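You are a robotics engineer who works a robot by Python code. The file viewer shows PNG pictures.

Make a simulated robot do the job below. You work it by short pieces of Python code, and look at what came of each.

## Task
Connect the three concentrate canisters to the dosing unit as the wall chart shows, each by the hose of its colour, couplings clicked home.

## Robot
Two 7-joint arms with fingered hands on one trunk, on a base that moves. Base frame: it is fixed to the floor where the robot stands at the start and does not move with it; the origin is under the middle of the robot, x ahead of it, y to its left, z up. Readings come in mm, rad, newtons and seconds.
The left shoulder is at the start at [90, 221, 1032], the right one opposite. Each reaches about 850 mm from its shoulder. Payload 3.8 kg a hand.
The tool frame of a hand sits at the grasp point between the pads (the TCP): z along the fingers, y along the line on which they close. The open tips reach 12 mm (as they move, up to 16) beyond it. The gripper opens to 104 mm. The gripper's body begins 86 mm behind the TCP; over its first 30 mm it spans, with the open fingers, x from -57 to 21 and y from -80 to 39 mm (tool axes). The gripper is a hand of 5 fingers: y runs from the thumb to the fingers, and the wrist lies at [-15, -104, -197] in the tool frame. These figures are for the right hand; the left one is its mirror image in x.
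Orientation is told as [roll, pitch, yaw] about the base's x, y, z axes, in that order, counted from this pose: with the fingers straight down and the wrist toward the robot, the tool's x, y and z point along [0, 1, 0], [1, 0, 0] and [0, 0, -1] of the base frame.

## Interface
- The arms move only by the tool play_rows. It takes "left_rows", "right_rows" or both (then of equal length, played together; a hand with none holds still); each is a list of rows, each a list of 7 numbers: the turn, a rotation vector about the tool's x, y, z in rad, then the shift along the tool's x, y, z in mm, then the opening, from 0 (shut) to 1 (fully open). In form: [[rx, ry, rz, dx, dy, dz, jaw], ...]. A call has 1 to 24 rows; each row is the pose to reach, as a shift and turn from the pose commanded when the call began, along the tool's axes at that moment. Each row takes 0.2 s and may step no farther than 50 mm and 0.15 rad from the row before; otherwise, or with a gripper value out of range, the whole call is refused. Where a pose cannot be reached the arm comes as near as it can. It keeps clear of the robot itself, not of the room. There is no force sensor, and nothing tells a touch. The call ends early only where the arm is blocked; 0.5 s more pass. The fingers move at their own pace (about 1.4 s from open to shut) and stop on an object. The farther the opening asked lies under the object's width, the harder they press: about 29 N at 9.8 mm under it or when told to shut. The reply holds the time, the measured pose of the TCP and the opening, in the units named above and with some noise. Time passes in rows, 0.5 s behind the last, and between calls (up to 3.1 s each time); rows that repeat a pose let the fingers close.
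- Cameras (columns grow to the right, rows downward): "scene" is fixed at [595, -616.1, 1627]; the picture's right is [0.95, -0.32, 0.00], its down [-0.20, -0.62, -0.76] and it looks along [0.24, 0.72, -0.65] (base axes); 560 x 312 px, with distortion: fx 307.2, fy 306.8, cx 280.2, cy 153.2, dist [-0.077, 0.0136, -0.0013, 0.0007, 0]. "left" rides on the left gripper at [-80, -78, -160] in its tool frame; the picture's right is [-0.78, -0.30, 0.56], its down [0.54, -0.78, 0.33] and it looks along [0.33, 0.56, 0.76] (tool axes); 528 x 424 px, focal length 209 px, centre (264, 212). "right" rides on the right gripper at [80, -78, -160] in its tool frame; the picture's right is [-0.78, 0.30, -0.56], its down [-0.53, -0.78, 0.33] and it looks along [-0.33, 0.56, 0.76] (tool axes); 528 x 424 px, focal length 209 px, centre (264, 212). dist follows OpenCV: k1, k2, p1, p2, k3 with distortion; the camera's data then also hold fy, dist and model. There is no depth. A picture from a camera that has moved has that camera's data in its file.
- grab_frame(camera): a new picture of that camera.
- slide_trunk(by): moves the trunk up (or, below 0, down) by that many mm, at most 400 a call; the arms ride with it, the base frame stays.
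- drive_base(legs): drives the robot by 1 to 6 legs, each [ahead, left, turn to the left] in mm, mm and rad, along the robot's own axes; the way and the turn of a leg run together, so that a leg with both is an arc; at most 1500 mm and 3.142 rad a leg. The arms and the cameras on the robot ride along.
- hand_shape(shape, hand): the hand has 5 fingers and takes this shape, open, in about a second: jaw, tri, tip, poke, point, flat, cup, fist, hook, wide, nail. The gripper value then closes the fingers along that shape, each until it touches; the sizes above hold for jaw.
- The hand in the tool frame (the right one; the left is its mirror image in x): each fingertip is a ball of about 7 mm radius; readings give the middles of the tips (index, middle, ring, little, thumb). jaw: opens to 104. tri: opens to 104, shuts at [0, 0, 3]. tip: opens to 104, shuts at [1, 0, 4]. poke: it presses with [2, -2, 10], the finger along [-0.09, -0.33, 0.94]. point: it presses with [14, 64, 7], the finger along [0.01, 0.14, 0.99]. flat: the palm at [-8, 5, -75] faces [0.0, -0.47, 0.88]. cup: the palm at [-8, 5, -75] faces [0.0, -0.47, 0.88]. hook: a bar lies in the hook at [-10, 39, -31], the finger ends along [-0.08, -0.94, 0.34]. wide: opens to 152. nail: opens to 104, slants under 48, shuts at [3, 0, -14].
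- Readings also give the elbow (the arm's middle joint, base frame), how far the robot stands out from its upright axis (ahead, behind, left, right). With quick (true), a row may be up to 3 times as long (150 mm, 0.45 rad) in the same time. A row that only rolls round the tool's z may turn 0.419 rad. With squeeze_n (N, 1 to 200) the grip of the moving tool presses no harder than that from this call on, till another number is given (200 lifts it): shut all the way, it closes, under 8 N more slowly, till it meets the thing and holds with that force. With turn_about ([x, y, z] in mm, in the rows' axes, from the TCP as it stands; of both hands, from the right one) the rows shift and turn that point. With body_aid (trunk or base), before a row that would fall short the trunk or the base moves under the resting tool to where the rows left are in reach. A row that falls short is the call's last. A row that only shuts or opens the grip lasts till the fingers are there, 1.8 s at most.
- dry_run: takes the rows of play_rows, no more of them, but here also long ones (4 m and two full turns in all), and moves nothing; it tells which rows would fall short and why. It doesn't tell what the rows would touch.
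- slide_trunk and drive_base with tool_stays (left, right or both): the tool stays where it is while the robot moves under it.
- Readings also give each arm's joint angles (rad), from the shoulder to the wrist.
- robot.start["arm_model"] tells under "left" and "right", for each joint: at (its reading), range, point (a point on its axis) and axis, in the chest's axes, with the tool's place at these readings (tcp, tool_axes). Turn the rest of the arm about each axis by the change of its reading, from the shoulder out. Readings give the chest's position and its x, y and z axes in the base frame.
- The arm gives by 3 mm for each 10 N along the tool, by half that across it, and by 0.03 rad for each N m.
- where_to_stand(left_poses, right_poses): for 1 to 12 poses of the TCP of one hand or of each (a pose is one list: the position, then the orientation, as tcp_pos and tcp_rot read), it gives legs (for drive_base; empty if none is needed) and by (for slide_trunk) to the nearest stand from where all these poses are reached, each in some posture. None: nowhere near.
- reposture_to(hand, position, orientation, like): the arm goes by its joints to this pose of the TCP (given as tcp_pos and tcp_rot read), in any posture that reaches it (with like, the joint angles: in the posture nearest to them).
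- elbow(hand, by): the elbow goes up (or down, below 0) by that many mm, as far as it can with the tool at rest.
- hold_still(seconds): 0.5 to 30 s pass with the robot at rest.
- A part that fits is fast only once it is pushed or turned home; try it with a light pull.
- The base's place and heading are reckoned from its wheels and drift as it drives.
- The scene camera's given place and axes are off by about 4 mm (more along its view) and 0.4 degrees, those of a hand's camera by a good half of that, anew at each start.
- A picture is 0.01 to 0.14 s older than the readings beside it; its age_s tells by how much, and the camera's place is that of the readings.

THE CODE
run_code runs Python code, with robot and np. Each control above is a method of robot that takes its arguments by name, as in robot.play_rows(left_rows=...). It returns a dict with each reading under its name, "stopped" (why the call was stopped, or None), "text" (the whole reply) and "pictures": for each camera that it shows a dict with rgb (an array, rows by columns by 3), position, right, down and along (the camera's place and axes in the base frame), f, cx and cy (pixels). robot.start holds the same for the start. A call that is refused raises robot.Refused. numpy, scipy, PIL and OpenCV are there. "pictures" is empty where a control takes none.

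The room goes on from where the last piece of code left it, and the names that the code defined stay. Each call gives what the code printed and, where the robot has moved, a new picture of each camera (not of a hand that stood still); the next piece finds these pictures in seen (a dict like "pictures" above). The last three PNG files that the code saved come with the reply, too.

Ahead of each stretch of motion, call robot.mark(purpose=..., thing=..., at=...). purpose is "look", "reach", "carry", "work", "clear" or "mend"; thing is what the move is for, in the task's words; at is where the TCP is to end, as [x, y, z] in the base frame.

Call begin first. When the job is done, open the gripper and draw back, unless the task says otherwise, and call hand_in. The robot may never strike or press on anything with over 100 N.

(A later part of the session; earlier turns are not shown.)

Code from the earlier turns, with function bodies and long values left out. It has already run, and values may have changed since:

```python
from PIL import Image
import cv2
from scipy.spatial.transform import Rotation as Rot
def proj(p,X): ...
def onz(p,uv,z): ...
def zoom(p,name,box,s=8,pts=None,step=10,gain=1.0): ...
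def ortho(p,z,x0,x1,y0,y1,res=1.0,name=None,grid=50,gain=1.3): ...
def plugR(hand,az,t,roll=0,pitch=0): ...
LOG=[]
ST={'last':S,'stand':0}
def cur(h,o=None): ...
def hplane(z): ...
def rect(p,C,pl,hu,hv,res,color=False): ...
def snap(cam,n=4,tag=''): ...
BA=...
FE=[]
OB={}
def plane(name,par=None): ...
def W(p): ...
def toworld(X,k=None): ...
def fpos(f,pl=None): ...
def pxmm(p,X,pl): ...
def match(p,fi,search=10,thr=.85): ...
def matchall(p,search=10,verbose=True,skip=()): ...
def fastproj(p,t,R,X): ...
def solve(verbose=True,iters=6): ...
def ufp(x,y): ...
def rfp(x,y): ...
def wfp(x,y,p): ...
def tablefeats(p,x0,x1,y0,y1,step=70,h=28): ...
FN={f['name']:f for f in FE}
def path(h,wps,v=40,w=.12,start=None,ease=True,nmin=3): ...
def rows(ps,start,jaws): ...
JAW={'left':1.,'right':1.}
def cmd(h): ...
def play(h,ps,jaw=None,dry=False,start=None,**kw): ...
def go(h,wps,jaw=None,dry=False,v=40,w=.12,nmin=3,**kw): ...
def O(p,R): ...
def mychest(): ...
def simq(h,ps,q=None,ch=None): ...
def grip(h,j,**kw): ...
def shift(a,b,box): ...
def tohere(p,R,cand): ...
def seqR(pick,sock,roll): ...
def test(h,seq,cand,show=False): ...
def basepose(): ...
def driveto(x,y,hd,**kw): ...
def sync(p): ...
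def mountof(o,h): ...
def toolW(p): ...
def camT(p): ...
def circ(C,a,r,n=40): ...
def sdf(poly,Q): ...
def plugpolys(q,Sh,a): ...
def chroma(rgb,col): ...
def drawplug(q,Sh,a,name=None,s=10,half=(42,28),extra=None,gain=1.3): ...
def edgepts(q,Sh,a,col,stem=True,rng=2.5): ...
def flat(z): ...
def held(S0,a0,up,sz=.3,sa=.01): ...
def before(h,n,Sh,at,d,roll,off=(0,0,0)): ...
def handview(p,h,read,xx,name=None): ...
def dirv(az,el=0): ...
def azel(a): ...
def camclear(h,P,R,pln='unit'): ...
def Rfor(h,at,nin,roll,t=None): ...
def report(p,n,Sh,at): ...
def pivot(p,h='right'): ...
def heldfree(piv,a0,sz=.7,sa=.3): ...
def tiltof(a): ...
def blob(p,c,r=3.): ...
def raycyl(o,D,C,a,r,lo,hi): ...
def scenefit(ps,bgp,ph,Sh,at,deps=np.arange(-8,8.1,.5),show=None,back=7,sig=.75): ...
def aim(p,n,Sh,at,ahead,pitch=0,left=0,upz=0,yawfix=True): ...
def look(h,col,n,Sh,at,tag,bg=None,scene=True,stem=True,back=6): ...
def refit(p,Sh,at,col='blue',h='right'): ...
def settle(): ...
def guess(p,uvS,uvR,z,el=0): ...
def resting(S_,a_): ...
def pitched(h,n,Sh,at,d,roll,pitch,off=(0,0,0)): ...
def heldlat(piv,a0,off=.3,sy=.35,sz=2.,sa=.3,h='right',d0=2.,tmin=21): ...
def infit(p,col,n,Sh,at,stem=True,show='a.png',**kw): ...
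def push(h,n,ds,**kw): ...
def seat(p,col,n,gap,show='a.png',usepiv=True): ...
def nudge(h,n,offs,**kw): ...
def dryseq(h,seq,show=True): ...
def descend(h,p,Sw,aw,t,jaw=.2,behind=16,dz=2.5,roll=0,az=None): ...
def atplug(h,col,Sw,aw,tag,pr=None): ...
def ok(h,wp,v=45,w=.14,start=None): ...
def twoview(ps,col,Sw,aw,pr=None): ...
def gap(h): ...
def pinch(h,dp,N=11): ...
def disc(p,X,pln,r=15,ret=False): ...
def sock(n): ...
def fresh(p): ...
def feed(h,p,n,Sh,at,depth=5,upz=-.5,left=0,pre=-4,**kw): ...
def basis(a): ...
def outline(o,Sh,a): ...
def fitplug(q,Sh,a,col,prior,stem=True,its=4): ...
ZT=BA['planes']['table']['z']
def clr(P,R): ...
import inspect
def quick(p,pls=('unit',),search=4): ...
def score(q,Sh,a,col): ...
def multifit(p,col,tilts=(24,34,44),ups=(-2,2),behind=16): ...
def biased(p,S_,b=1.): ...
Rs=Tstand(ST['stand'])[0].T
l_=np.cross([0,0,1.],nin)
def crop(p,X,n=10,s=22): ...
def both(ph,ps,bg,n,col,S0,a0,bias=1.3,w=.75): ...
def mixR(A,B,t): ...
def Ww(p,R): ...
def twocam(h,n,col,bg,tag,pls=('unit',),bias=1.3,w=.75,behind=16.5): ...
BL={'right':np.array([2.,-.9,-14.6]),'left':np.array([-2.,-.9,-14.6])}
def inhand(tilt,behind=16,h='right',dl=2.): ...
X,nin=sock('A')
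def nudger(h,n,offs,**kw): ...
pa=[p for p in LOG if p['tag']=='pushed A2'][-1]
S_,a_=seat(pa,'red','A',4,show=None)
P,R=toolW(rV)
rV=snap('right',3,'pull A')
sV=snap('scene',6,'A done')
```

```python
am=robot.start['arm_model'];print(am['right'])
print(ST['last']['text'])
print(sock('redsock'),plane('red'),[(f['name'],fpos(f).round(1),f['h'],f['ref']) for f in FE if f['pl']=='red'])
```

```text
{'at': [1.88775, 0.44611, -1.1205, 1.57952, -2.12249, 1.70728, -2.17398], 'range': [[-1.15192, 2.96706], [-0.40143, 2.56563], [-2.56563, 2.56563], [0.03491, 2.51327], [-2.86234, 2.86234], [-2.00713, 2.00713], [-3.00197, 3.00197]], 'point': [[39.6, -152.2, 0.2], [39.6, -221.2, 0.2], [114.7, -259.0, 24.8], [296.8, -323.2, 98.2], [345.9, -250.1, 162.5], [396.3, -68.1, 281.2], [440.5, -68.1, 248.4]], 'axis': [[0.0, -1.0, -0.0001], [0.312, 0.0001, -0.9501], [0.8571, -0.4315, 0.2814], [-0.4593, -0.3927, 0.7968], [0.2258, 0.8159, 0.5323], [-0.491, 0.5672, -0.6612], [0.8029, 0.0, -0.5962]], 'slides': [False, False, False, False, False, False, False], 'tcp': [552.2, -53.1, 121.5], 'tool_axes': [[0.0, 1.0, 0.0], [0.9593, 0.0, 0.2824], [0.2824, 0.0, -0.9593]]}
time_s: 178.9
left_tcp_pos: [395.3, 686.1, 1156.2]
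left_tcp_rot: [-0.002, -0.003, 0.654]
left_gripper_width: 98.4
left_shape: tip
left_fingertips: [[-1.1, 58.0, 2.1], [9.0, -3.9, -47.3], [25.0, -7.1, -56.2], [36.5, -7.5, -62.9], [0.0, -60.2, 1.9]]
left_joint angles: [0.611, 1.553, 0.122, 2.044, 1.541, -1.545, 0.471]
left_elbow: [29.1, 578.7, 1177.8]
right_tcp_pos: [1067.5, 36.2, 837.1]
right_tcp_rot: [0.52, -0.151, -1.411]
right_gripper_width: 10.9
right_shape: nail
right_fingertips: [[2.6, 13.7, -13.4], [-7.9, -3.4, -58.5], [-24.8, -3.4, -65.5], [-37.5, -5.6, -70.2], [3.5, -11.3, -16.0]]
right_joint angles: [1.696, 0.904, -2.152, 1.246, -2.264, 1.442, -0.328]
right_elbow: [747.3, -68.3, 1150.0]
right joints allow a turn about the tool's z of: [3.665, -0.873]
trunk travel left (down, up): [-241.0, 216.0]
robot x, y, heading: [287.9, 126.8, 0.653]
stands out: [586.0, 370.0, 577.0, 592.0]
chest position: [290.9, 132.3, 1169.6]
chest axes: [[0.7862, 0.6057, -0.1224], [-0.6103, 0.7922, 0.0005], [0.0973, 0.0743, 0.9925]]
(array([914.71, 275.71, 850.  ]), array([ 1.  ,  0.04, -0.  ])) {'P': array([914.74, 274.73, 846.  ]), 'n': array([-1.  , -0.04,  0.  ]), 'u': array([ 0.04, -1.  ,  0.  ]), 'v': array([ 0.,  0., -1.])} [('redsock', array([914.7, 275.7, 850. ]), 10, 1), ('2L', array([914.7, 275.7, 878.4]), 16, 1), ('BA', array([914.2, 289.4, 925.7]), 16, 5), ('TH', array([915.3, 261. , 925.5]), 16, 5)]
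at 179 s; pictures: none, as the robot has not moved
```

```python
from scipy.optimize import least_squares
def chest_now():
    o=ST['last'];return np.array(o['chest position']),np.array(o['chest axes']).T
def fk(h,q,ch=None):
    m=am[h];c,C=ch or chest_now();R=np.eye(3);t=np.zeros(3);pts=[]
    for i in range(7):
        p=R@np.array(m['point'][i])+t;a=R@np.array(m['axis'][i]);a/=np.linalg.norm(a);pts.append(p)
        Ri=Rot.from_rotvec(a*(q[i]-m['at'][i])).as_matrix();R=Ri@R;t=Ri@(t-p)+p
    return c+C@(R@np.array(m['tcp'])+t),C@R@np.array(m['tool_axes']).T,np.array(pts)@C.T+c
for h in('left','right'):
    p,R_,pts=fk(h,ST['last'][h+'_joint angles']);print(p,cur(h)[0],Rot.from_matrix(R_@cur(h)[1].T).as_rotvec(),pts.round().tolist(),((pts[5:]-p)@R_).round())
def ik(h,p,R,q0,ch=None,wq=3.,wm=6.):
    rg=np.array(am[h]['range']);q0=np.clip(q0,rg[:,0]+1e-3,rg[:,1]-1e-3)
    def f(q):
        a,B,_=fk(h,q,ch);mg=np.minimum(q-rg[:,0],rg[:,1]-q)
        return np.r_[a-p,200*Rot.from_matrix(B@R.T).as_rotvec(),.1*wq*(q-q0),wm*np.clip(.35-mg,0,1)]
    s=least_squares(f,q0,bounds=(rg[:,0],rg[:,1]),max_nfev=40,xtol=1e-4,ftol=1e-4);r=f(s.x);mg=np.minimum(s.x-rg[:,0],rg[:,1]-s.x)
    return s.x,np.linalg.norm(r[:6]),mg
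def chest_at(x,y,deg,dz=0):
    c,C=chest_now();b=basepose();R0=Rot.from_euler('z',b[2]).as_matrix();R1=Rot.from_euler('z',np.radians(deg)).as_matrix()
    return R1@R0.T@(c-[b[0],b[1],0])+[x,y,dz],R1@R0.T@C
def track(h,poses,q,ch=None,n=4,show=True):
    """follow world poses with the arm model"""
    p0,R0,_=fk(h,q,ch);out=[]
    for p,R in poses:
        worst=0;mm=9
        for t in np.arange(1,n+1)/n:
            q,e,mg=ik(h,p0+(np.array(p)-p0)*t,mixR(R0,R,t),q,ch);worst=max(worst,e)
            if mg.min()<mm: mm=mg.min();j=mg.argmin()+1
        p0,R0=np.array(p,float),R;pts=fk(h,q,ch)[2];out.append((q,worst,mm,pts))
        if show: print(np.round(p),'q',q.round(2),'err %.1f margin %.2f (j%d)'%(worst,mm,j),'elbow',pts[3].round(),'wrist',pts[5].round())
    return out
P,R=toolW(rV)
def PP(h,pin,az,t,roll=0): R_=plugR(h,az,t,roll);return np.array(pin,float)-R_@BL[h],R_
seq=[PP('right',[1025,35,895],8,30,0),PP('right',[850,170,930],50,28,0),PP('right',[690,390,860],105,26,0),PP('right',[682,402,810],110,26,0),PP('right',[760,370,850],55,26,0),PP('right',[875,274,850],2,24,0),PP('right',[920,276,850],2,22,0)]
out=track('right',seq,np.array(ST['last']['right_joint angles']))
```

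```text
[ 394.64  685.56 1157.49] [ 395.3  686.1 1156.2] [-0.  0.  0.] [[229.0, 277.0, 1165.0], [187.0, 331.0, 1165.0], [134.0, 401.0, 1164.0], [30.0, 579.0, 1178.0], [112.0, 615.0, 1239.0], [302.0, 634.0, 1355.0], [329.0, 654.0, 1311.0]] [[  15. -104. -197.]
 [  15.  -71. -153.]]
[1067.1    36.99  838.28] [1067.5   36.2  837.1] [-0.  0.  0.] [[415.0, 36.0, 1165.0], [457.0, -19.0, 1165.0], [542.0, -40.0, 1165.0], [746.0, -66.0, 1149.0], [824.0, -8.0, 1100.0], [937.0, 146.0, 984.0], [965.0, 111.0, 952.0]] [[ -15. -104. -197.]
 [ -15.  -71. -153.]]
[1031.   35.  881.] q [ 1.84  1.12 -2.11  1.55 -2.25  1.51 -0.29] err 0.0 margin 0.42 (j3) elbow [ 730. -126. 1171.] wrist [ 906.  123. 1045.]
[854. 173. 916.] q [ 1.93  1.23 -2.09  2.27 -2.46  1.56 -0.46] err 0.0 margin 0.24 (j4) elbow [ 716. -156. 1178.] wrist [ 706.  159. 1083.]
[690. 395. 846.] q [ 1.88  0.57 -2.24  2.1  -2.63  1.05 -0.59] err 0.0 margin 0.22 (j4) elbow [ 745.   27. 1196.] wrist [ 615.  271. 1017.]
[681. 407. 796.] q [ 1.75  0.53 -2.25  1.98 -2.76  0.97 -0.6 ] err 0.1 margin 0.10 (j5) elbow [ 744.   43. 1160.] wrist [617. 277. 967.]
[763. 373. 836.] q [ 1.75  0.38 -2.09  1.79 -2.25  1.56 -0.14] err 0.0 margin 0.22 (j5) elbow [ 731.   85. 1166.] wrist [ 620.  351. 1007.]
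[879. 273. 836.] q [ 1.79  0.34 -2.22  1.28 -1.68  1.66  0.12] err 0.0 margin 0.34 (j6) elbow [ 728.   94. 1174.] wrist [ 782.  374. 1010.]
[924. 275. 836.] q [ 1.74  0.31 -2.21  1.05 -1.68  1.63 -0.07] err 0.0 margin 0.35 (j3) elbow [ 724.  103. 1161.] wrist [ 832.  377. 1013.]
at 179 s; pictures: none, as the robot has not moved
```

```python
sync(rV);P,R=toolW(rV)
wpw=[(P+[-9,0,24],R),PP('right',[1005,45,905],12,30,-4),PP('right',[850,190,925],50,28,0),PP('right',[712,365,885],96,27,0),PP('right',[688,398,850],104,27,0)]
wps=[O(*w) for w in wpw];assert ok('right',wps)
robot.mark(purpose='clear',thing='red hose coupling in socket A',at=[float(x) for x in wps[0][0]])
grip('right',.25)
robot.mark(purpose='reach',thing='red hose free coupling',at=[float(x) for x in wps[-1][0]])
go('right',wps,jaw=.26,v=45,w=.14)
r4=snap('right',4,'hover red end');matchall(r4,6);s4=snap('scene',6,'hover red end');solve(False,iters=3)
zoom(r4,'a.png',(0,0,528,424),s=2,step=50,gain=1.3,pts=[proj(W(r4),sock('redsock')[0])])
```

```text
16 every row is in reach
right w 26.2 tips [[1.7, 21.1, -13.3], [-8.6, -4.0, -48.1], [-24.8, -7.3, -56.2], [-36.4, -8.8, -64.3], [1.9, -20.4, -14.6]] err [-4.55  2.1   0.47] t 180.4
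right at [686.1 413.4 831.4] err [-1.29  4.13 -4.68] rot err mrad [-7.02 -1.78 -6.8 ] w 27.2 elbow [745.1, 32.5, 1158.2]
134 right hover red end {'red': 2, 'table': 16}
at 184 s; pictures: scene, right, a.png
```

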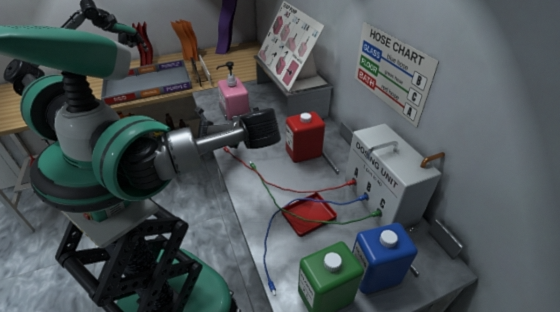

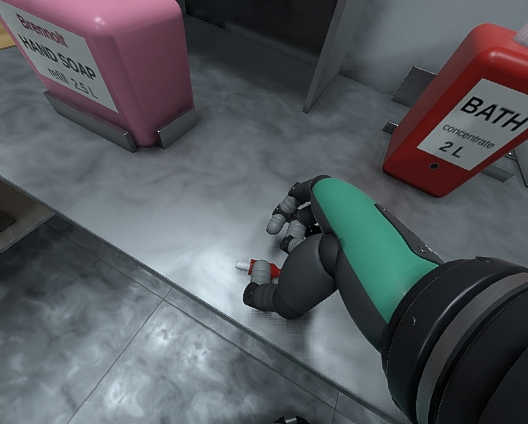

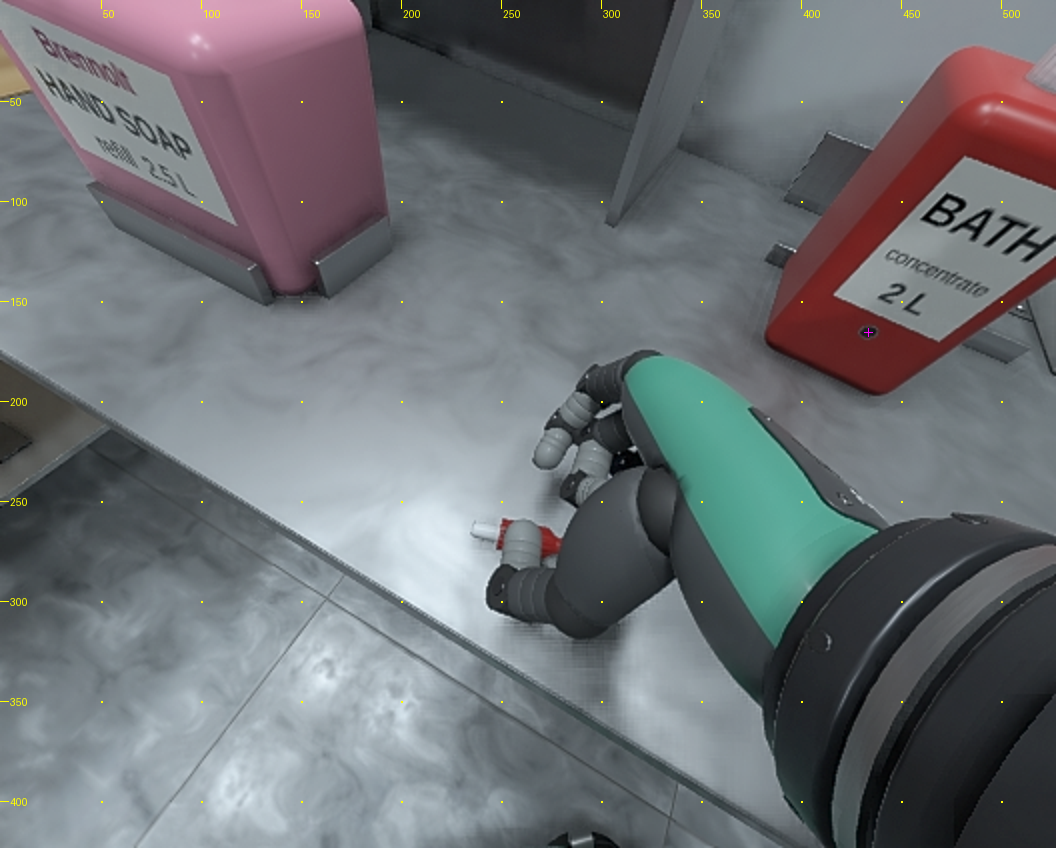

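```python
A0,a0=guess(r4,(251,267),(273,270),ZT+7.5)
Sw,aw,E=fitplug(W(r4),A0,a0,'red',flat(ZT+7.5),its=5);print(Sw,azel(aw));drawplug(W(r4),Sw,aw,'a.png',s=10,extra=E,gain=1.1)
X,nin=sock('redsock');print(X,azel(nin),BA['noise'][r4['i']]*[1,1,1,1e3,1e3,1e3],toolW(r4)[0],r4['read']['right_tcp_pos'],toworld(r4['read']['right_tcp_pos']))
ims=[]
for p in [r4]+[p for p in LOG if (p['i'],FE.index(FN['redsock'])) in OB][:3] if 0 else [r4,LOG[1],LOG[5]]:
    I,_=rect(W(p),X,plane('red'),14,14,.1);I=np.array(I).clip(0,255).astype(np.uint8)
    if I.ndim==2: I=np.stack([I]*3,-1)
    I=(255*(I/255.)**.6).astype(np.uint8);I=np.ascontiguousarray(I);c=I.shape[0]//2;cv2.circle(I,(c,c),70,(255,255,0));cv2.circle(I,(c,c),35,(255,255,0));ims.append(I)
Image.fromarray(np.hstack(ims)).save('c.png')
ortho(W(s4),808,620,1100,-350,750,res=1.0,name='b.png',grid=50)
```

```text
[675.73 408.94 808.08] [114.11  -0.  ]
[914.62 275.66 850.14] [ 2.17 -0.  ] [-0.39  0.21 -0.42  0.78  1.42 -0.21] [686.26 406.56 832.72] [686.1, 413.4, 831.4] [686.32 407.01 831.4 ]
at 184 s; pictures: a.png, c.png, b.png
```

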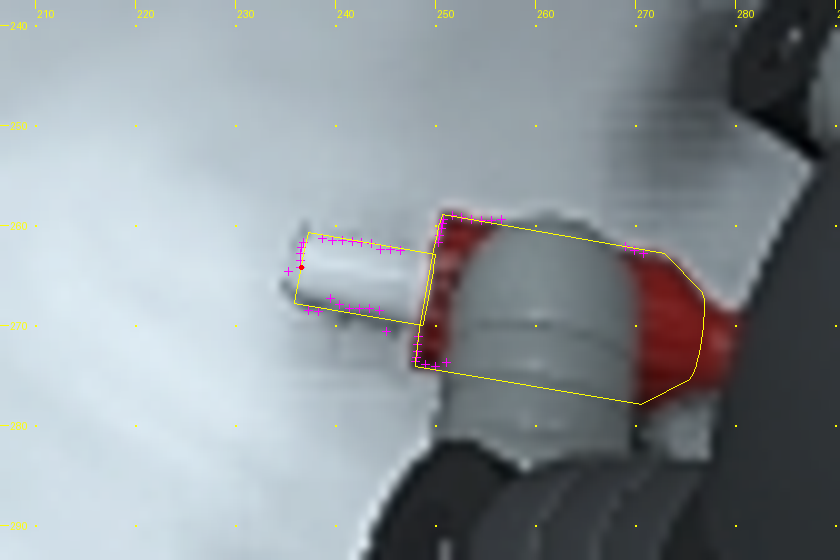

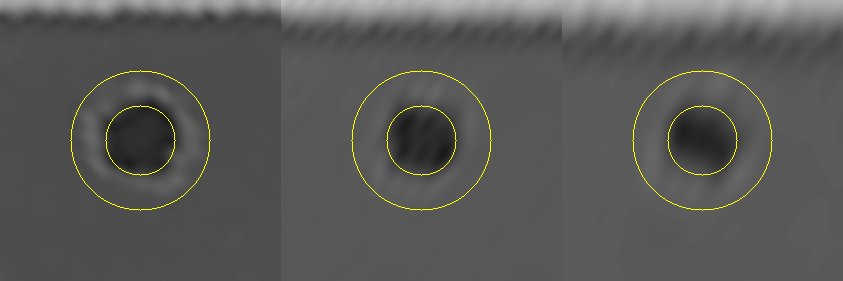

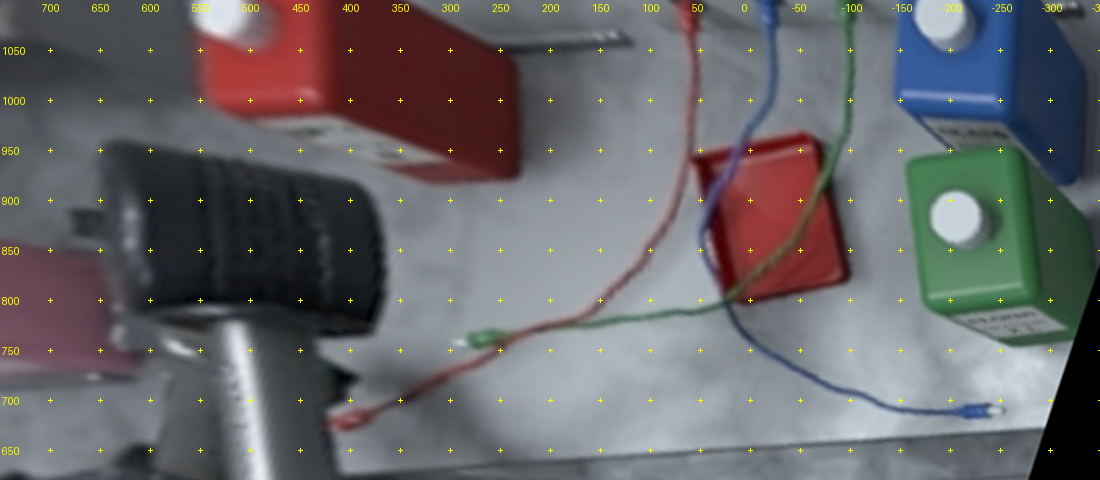

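```python
sync(r4);Rp=plugR('right',109,27,0);tgt=Sw-17*aw-Rp@BL['right']+[0,0,1.0]
wps=[O(tgt+[0,0,16],Rp),O(tgt,Rp)];assert ok('right',wps,v=12)
robot.mark(purpose='reach',thing='red hose free coupling',at=[float(x) for x in wps[-1][0]])
go('right',wps,v=12,jaw=.24)
r5,Sw,aw=atplug('right','red',Sw,aw,'at red end');print(sock('redsock'),azel(sock('redsock')[1]))
```

```text
5 every row is in reach
right at [682.2 405.4 794.6] err [ 0.41  0.74 -0.57] rot err mrad [ 0.44 -1.97  2.03] w 25.3 elbow [746.1, 26.4, 1142.6]
plug [676.2  409.   808.08] [110.67   0.  ] pinch behind 15.8 left -1.4 up 0.8 tilt,yaw [27.  -1.5] [2.4, 20.0, -12.8] [1.6, -20.2, -15.1]
(array([914.57, 275.67, 850.21]), array([ 1.  ,  0.04, -0.  ])) [ 2.17 -0.  ]
at 185 s; pictures: scene, right, a.png
```

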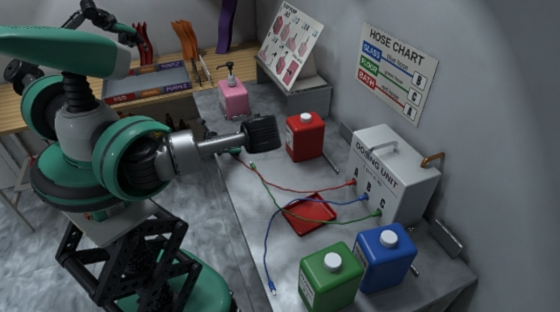

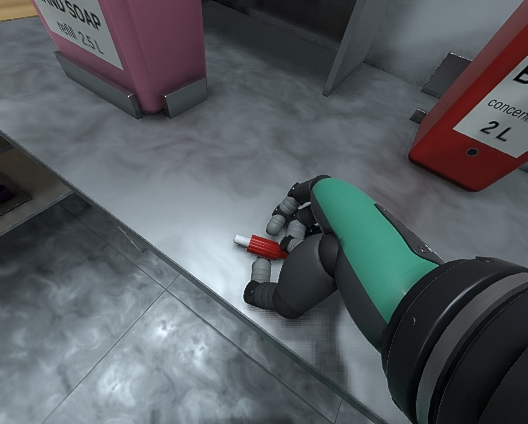

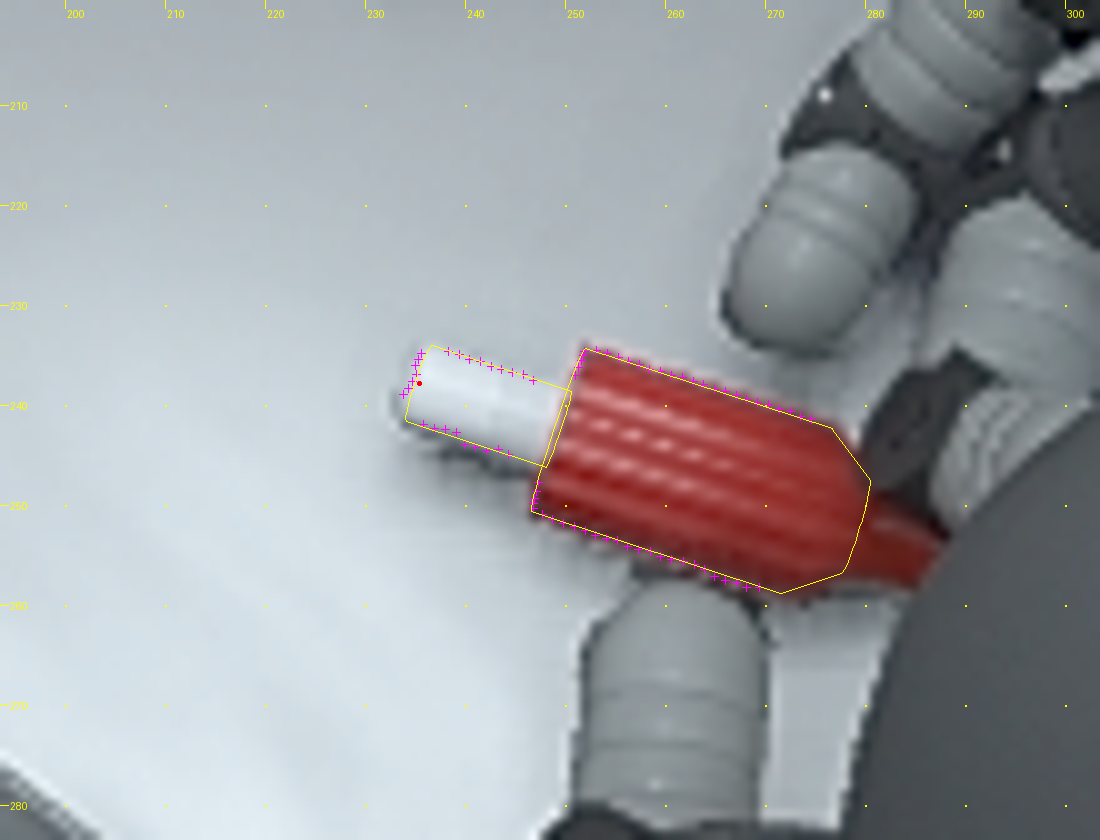

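```python
sync(r5);P,R=toolW(r5);X,nin=sock('redsock');l_=np.cross([0,0,1.],nin)
dp=1.3*np.cross([0,0,1.],aw)-1.0*aw+[0,0,-.7]
HS,HA=inhand(23,17,dl=1.5);Pt,Rt=pitched('right','redsock',HS,HA,9,4,3)
wpw=[(P+dp+[1,0,14],R),PP('right',[712,392,860],88,27,0),PP('right',[770,335,875],42,27,2),PP('right',[835,282,860],8,26,4),(Pt,Rt)]
wps=[O(*w) for w in wpw];assert ok('right',wps,v=34)
def npinch(h,dp,N=12):
    p,R_=cmd(h);play(h,[(p+np.array(dp),R_)]*5,jaw=[JAW[h]*.8,0,0,0,0],squeeze_n=N);print('gap',gap(h))
def onecam(h,n,col,tag,pls,behind=17,tilts=(14,22,30)):
    ph=snap(h,2,tag);quick(ph,pls);sc,S_,a_=multifit(ph,col,tilts=tilts,ups=(0,),behind=behind)
    S_,a_=infit(ph,col,n,S_,a_,show='a.png',sa=.15,tmin=5,d0=1.5);return ph,sc,S_,a_
src=inspect.getsource(heldlat).replace('tmin=21','tmin=5');exec(src)
robot.mark(purpose='reach',thing='red hose free coupling',at=[float(x) for x in O(P+dp,R)[0]])
npinch('right',Rs@dp,12)
robot.mark(purpose='carry',thing='red hose coupling to the red canister',at=[float(x) for x in wps[-1][0]])
if gap('right')>22:
    p0=cmd('right');play('right',[(p0[0]+[0,0,5],p0[1])]+path('right',wps,34,.14,start=p0));print(ST['last']['right_fingertips'])
    r6,sc,H1,A1=onecam('right','redsock','red','before redsock',('red','table'))
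```

```text
17 every row is in reach
right at [680.6 404.1 795.5] err [-0.14  0.03  0.63] rot err mrad [-0.14  0.6  -1.88] w 10.5 elbow [747.8, 24.2, 1140.9]
gap 25.200000000000003
right at [882.7 280.7 835.5] err [ 1.75 -1.49 -0.61] rot err mrad [-2.95  4.76  0.2 ] w 10.4 elbow [737.0, 63.2, 1131.6]
[[4.1, 10.9, -13.4], [-8.7, -2.3, -58.7], [-25.8, -3.8, -65.4], [-36.9, -6.4, -71.5], [3.4, -14.3, -15.0]]
quick 2 med px 0.03 [-0.4   0.13 -0.24 -0.25 -0.37  0.27]
scores [(np.float64(18.3), 30), (np.float64(18.2), 30), (np.float64(17.9), 31)]
in hand [19.26 -1.98 -5.41] tilt,yaw [25.5 -2. ] pinch behind shoulder 17.8 balls above axis 1.3 lat -0.4 gap 25.2
tip: ahead -5.49 left -0.30 up -1.28 axis az,el off [2.29 0.39]
at 191 s; pictures: scene, right, a.png
```

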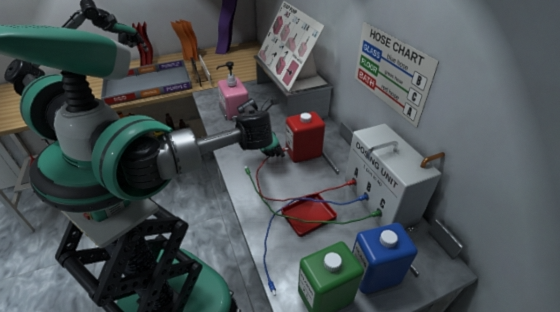

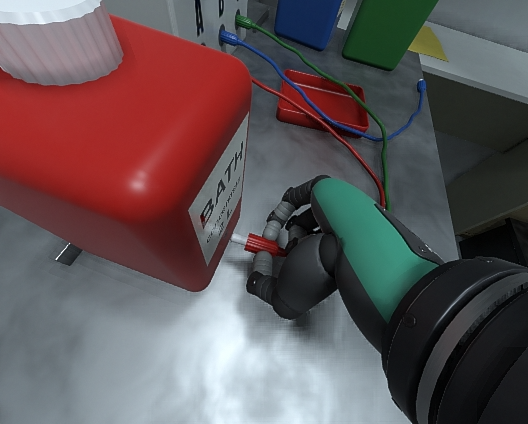

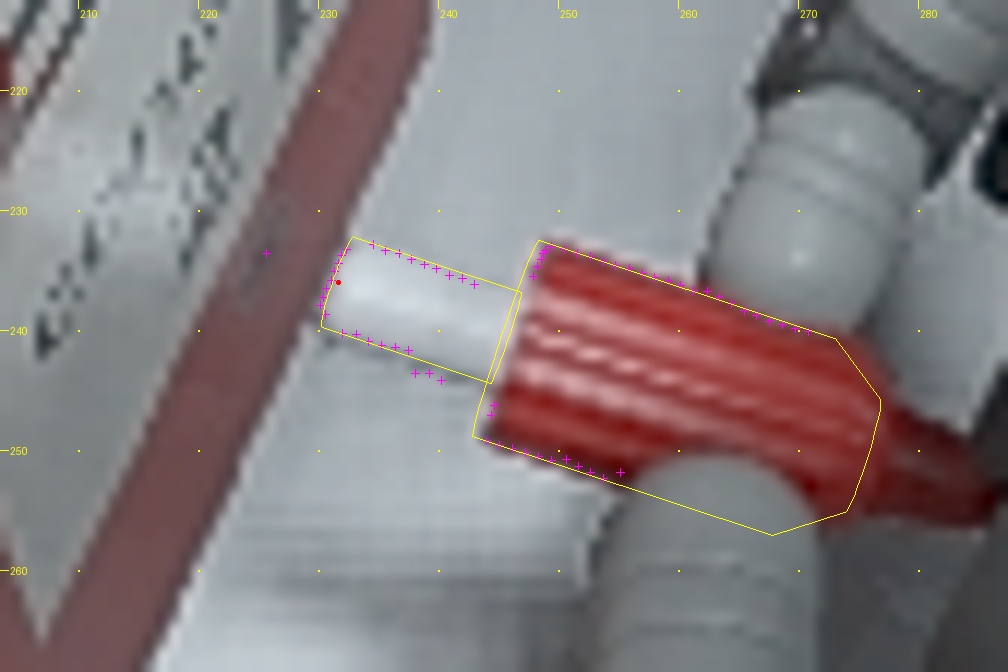

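```python
r6=snap('right',4,'before redsock');matchall(r6,4);solve(False,iters=3);s6=snap('scene',8,'before redsock');X,nin=sock('redsock')
S_,a_=infit(r6,'red','redsock',H1,A1,show=None,sa=.15,d0=1.5)
H2=scenefit(s6,s4,r6,S_,a_,back=2,show='b.png');report(r6,'redsock',H2,a_);report(r6,'redsock',biased(r6,H2,-1.3),a_)
c=proj(W(s6),X).round().astype(int)
Image.fromarray(np.hstack([np.array(zoom(p,None,(c[0]-16,c[1]-12,c[0]+10,c[1]+12),s=20,gain=1.3,pts=[proj(W(s6),X-k*nin) for k in (0,5.5,18.5)])) for p in (s6,s4)])).save('a.png')
I,_=rect(W(r6),X,plane('red'),30,30,.1,color=True);I=np.ascontiguousarray((255*(I/255.)**.7).astype(np.uint8));cv2.circle(I,(300,300),70,(255,255,0));Image.fromarray(I).save('c.png')
```

```text
138 right before redsock {'red': 2, 'table': 1}
in hand [19.76 -2.6  -6.86] tilt,yaw [20.9 -4.1] pinch behind shoulder 17.6 balls above axis 1.2 lat -0.4 gap 25.2
tip: ahead -5.82 left 0.51 up 1.28 axis az,el off [4.03 5.05]
scene fit: toward camera -0.59 mm, rms 5.9 [13.7 10.5  7.4  5.9  7.8 11.1 14.5]
tip: ahead -5.76 left 0.30 up 0.73 axis az,el off [4.03 5.05]
tip: ahead -5.67 left -0.17 up -0.48 axis az,el off [4.03 5.05]
at 191 s; pictures: b.png, a.png, c.png
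```

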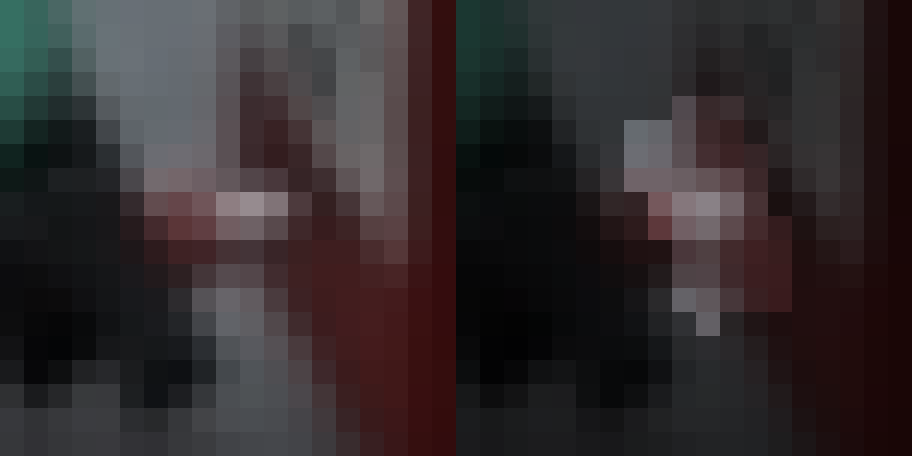

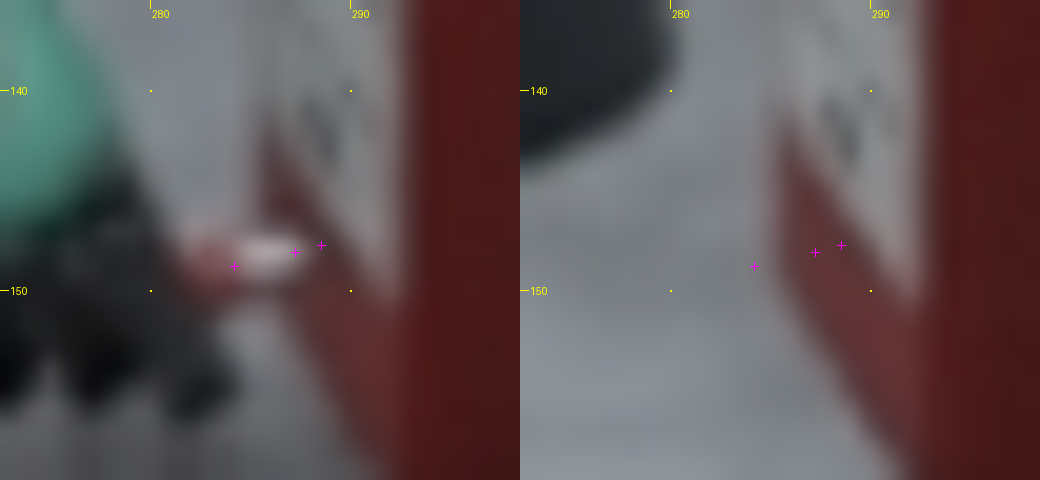

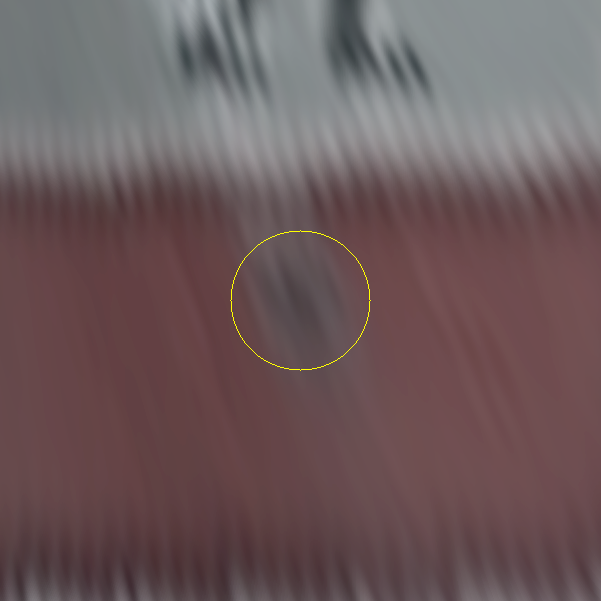

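```python
Hm=(H1+S_)/2;Am=A1+a_;Am/=np.linalg.norm(Am);report(r6,'redsock',Hm,Am)
robot.mark(purpose='work',thing='red hose coupling into the red canister',at=[float(x) for x in cmd('right')[0]+10*Rs@nin])
feed('right',r6,'redsock',Hm,Am,depth=4.5,upz=0,pre=-3)
r7=snap('right',3,'in redsock');quick(r7,('table',));seat(r7,'red','redsock',10);s7=snap('scene',6,'in redsock')
Image.fromarray(np.hstack([np.array(zoom(p,None,(c[0]-20,c[1]-40,c[0]+55,c[1]+25),s=7,gain=1.3,pts=[proj(W(s6),X)])) for p in (s7,s6)])).save('b.png')
```

```text
tip: ahead -5.68 left 0.05 up -0.04 axis az,el off [3.16 2.68]
right at [889.6 283.7 837.3] err [-2.03  1.68  0.99] rot err mrad [ 3.47 -2.16 -6.69] w 10.4 elbow [733.0, 75.4, 1133.8]
quick: few features 0
gap to face 10.75, left -0.31 up 0.22 axis off [-0.54 -0.85] pinch: ahead -27.6 left 0.2 up 1.3
at 193 s; pictures: scene, right, a.png, b.png
```

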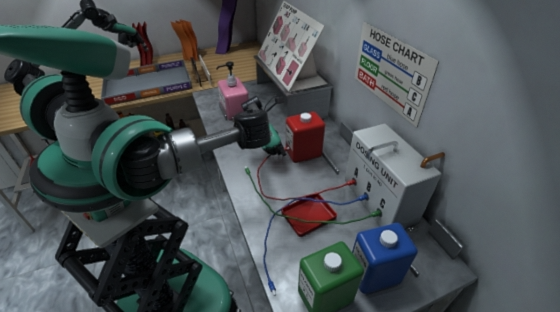

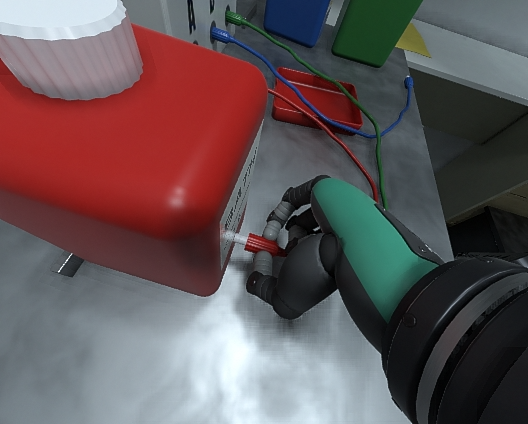

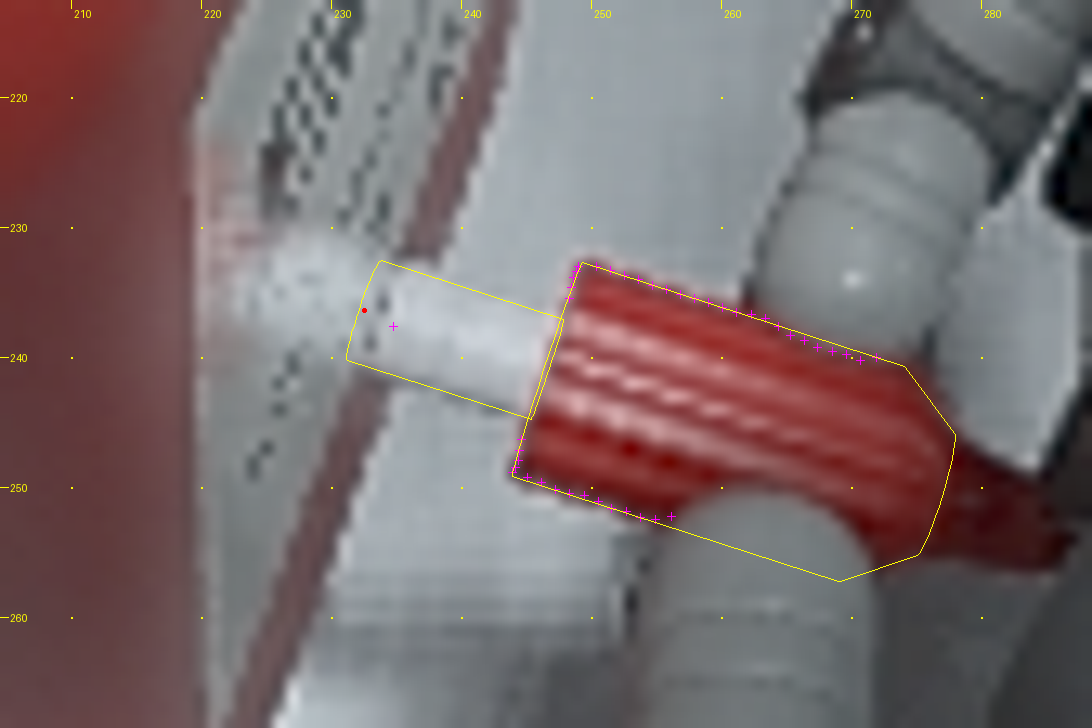

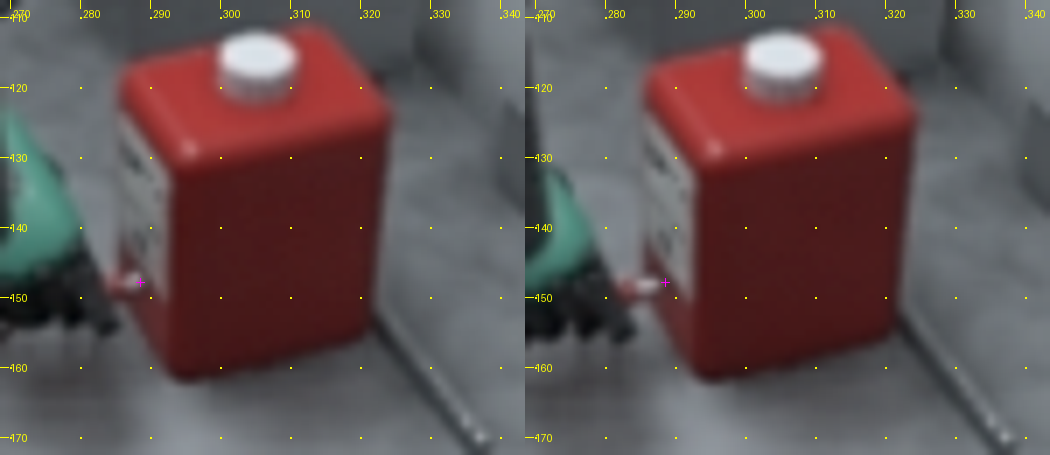

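```python
nudger('right','redsock',[(.5,0,-.2),(3,0,-.4,0,1),(6.5,0,-.6,0,2),(10,0,-.8,0,3),(13,0,-1,0,4)],squeeze_n=30)
r7=snap('right',3,'pushed redsock');quick(r7,('table',));s7=snap('scene',6,'pushed redsock')
def shift(p0,p1,box):
    a=p0['rgb'][box[1]:box[3],box[0]:box[2]].astype(np.float32).mean(2);b=p1['rgb'][box[1]:box[3],box[0]:box[2]].astype(np.float32).mean(2)
    M=np.eye(2,3,dtype=np.float32);_,M=cv2.findTransformECC(a,b,M,cv2.MOTION_TRANSLATION,(3,100,1e-5),None,1);return M[:,2]
def capshift(p0,p1,C):
    u=proj(W(p0),C);k=u.round().astype(int);d=shift(p0,p1,(k[0]-9,k[1]-7,k[0]+10,k[1]+10));return onz(W(p0),u+d,C[2])-C
dC=capshift(s6,s7,np.array([979.5,278,988]));print('canister moved',dC)
for g in (1,4,7): seat(r7,'red',(X+dC,nin),g,show='a.png' if g==4 else None)
```

```text
right at [898.8 283.7 836.8] err [-6.8   1.04  1.16] rot err mrad [-0.02 -2.26 -2.19] w 8.4 elbow [731.4, 76.9, 1132.2]
give along -6.7 left 1.4 up 1.2 [3.0, 11.0, -13.6] [1.9, -13.7, -15.2] t 194.5
quick: few features 0
canister moved [-0.05  0.04  0.  ]
gap to face -0.19, left -0.47 up 0.07 axis off [-1.58 -2.62] pinch: ahead -22.1 left 0.5 up 2.0
gap to face 6.33, left -0.31 up 0.30 axis off [-1.73 -2.08] pinch: ahead -22.1 left 0.5 up 2.0
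gap to face 6.33, left -0.32 up 0.30 axis off [-1.77 -2.01] pinch: ahead -22.1 left 0.5 up 2.0
at 194 s; pictures: scene, right, a.png
```

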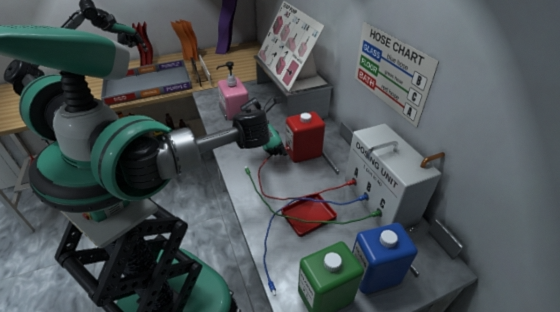

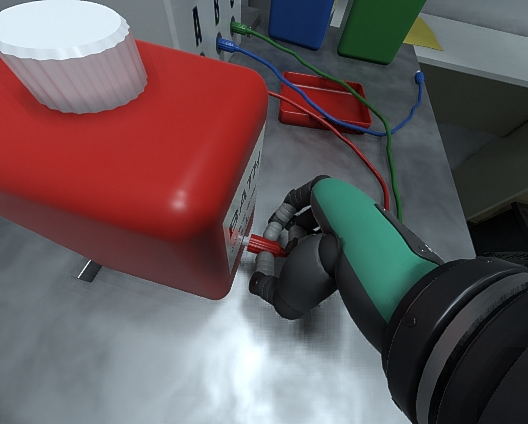

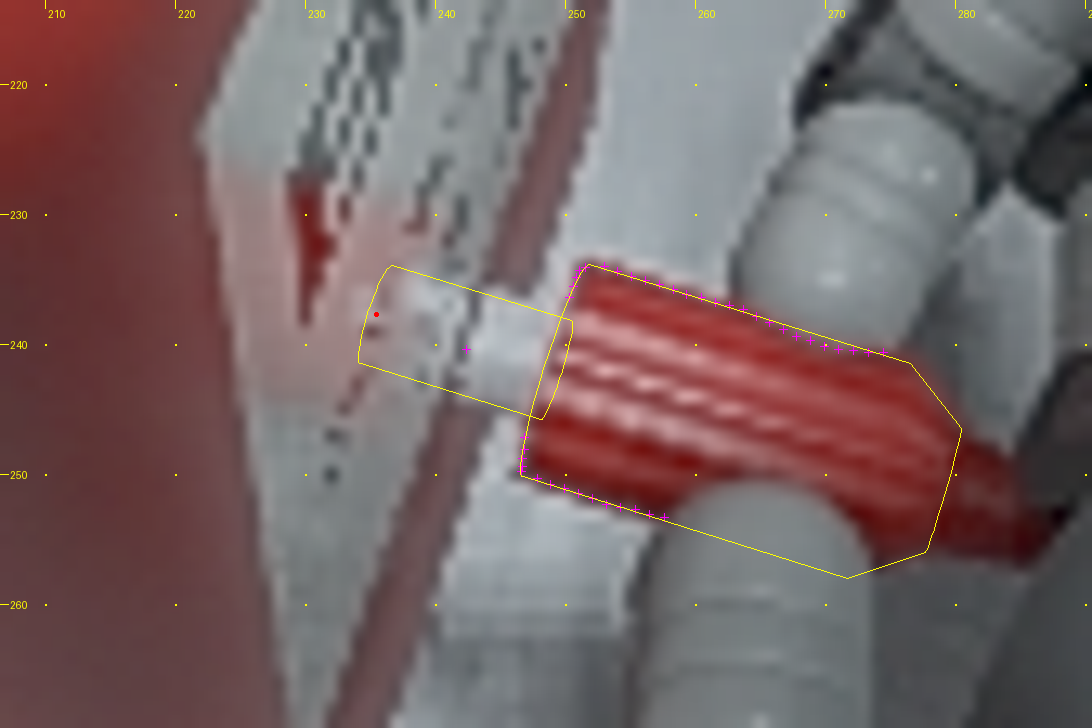

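```python
nudger('right','redsock',[(.8,-.5,-.6),(3,-.8,-1,0,.5),(5.5,-1,-1.2,0,1),(8,-1.1,-1.3,0,1.5)])
r7=snap('right',3,'pushed redsock2');s7=snap('scene',6,'pushed redsock2')
dC=capshift(s6,s7,np.array([979.5,278,988]));print('canister moved',dC)
for g in (0,3): seat(r7,'red',(X+dC,nin),g,show='a.png' if g==0 else None)
```

```text
right at [903.7 281.4 836.8] err [-10.3   -0.55   2.33] rot err mrad [ 1.75 -0.06 -2.79] w 8.4 elbow [732.1, 77.8, 1128.6]
give along -10.3 left -0.1 up 2.3 [2.6, 11.6, -13.1] [-0.2, -11.8, -15.8] t 195.6
canister moved [ 1.04 -1.01  0.  ]
gap to face 0.00, left -0.84 up 0.09 axis off [2.17 5.5 ] pinch: ahead -18.4 left -1.3 up -0.8
gap to face 3.41, left -0.94 up -0.22 axis off [2.53 5.42] pinch: ahead -18.4 left -1.3 up -0.8
at 196 s; pictures: scene, right, a.png
```

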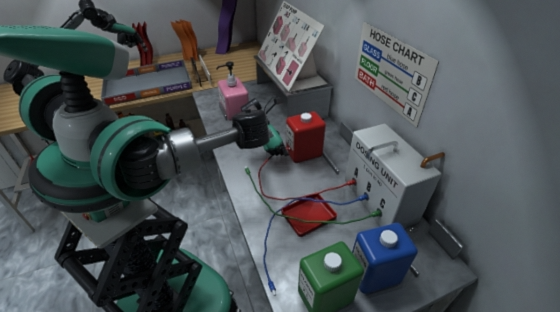

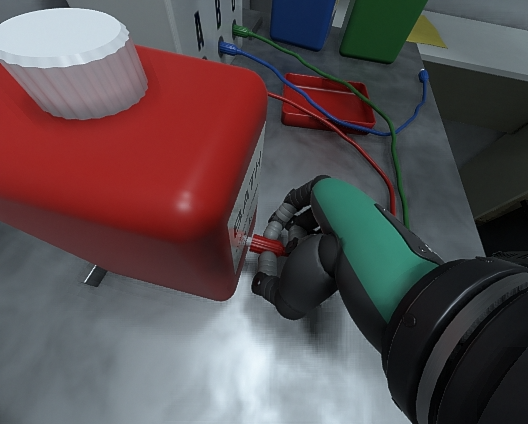

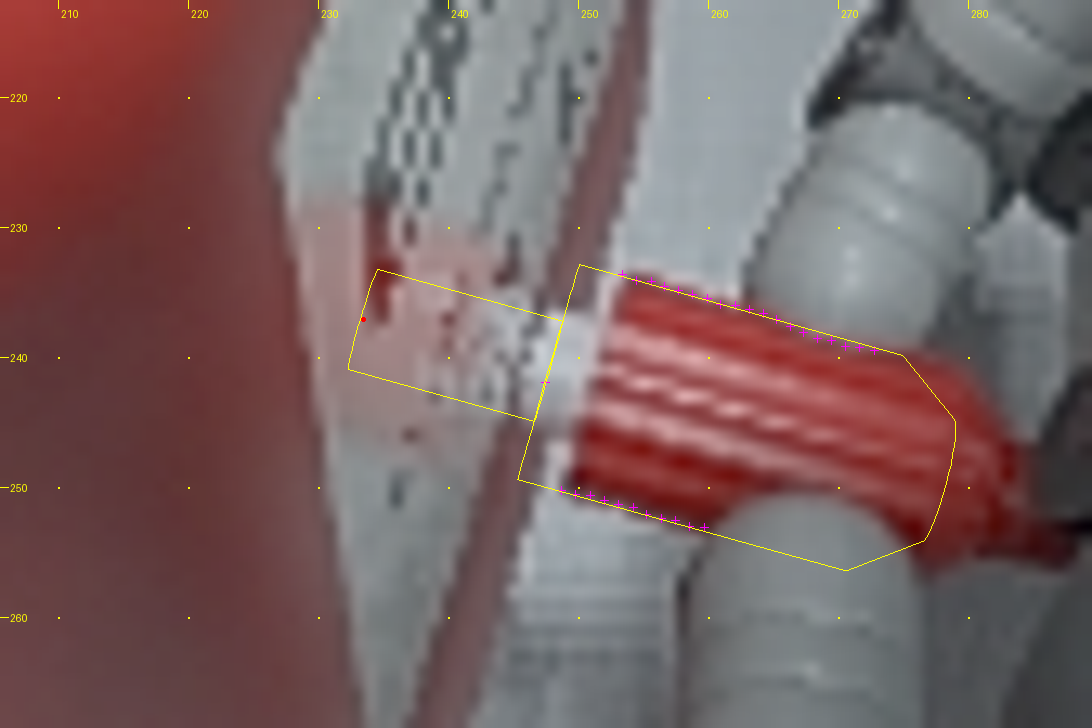

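```python
print(ST['last']['chest position'],ST['last']['robot x, y, heading'])
nudger('right','redsock',[(.6,.6,.2),(2.6,.9,.3),(4.8,1,.3)])
r7=snap('right',3,'pushed redsock3');s7=snap('scene',6,'pushed redsock3')
dC=capshift(s6,s7,np.array([979.5,278,988]));print('canister moved',dC,ST['last']['chest position'])
for g in (0,3): seat(r7,'red',(X+dC,nin),g,show='a.png' if g==0 else None)
```

```text
[287.0, 131.7, 1169.2] [287.6, 126.7, 0.653]
right at [908.4 281.9 836.8] err [-10.35  -1.26   2.03] rot err mrad [-0.26 -2.05 -5.92] w 8.9 elbow [730.0, 78.4, 1128.5]
give along -10.4 left -0.8 up 2.0 [2.6, 11.6, -13.1] [-0.6, -12.4, -16.9] t 196.6
canister moved [ 1.   -1.03  0.  ] [287.1, 131.7, 1169.2]
gap to face 0.36, left -0.82 up 0.14 axis off [-0.16 -0.8 ] pinch: ahead -14.9 left -0.3 up 0.2
gap to face 0.38, left -0.84 up 0.15 axis off [-0.28 -0.87] pinch: ahead -14.9 left -0.3 up 0.2
at 197 s; pictures: scene, right, a.png
```

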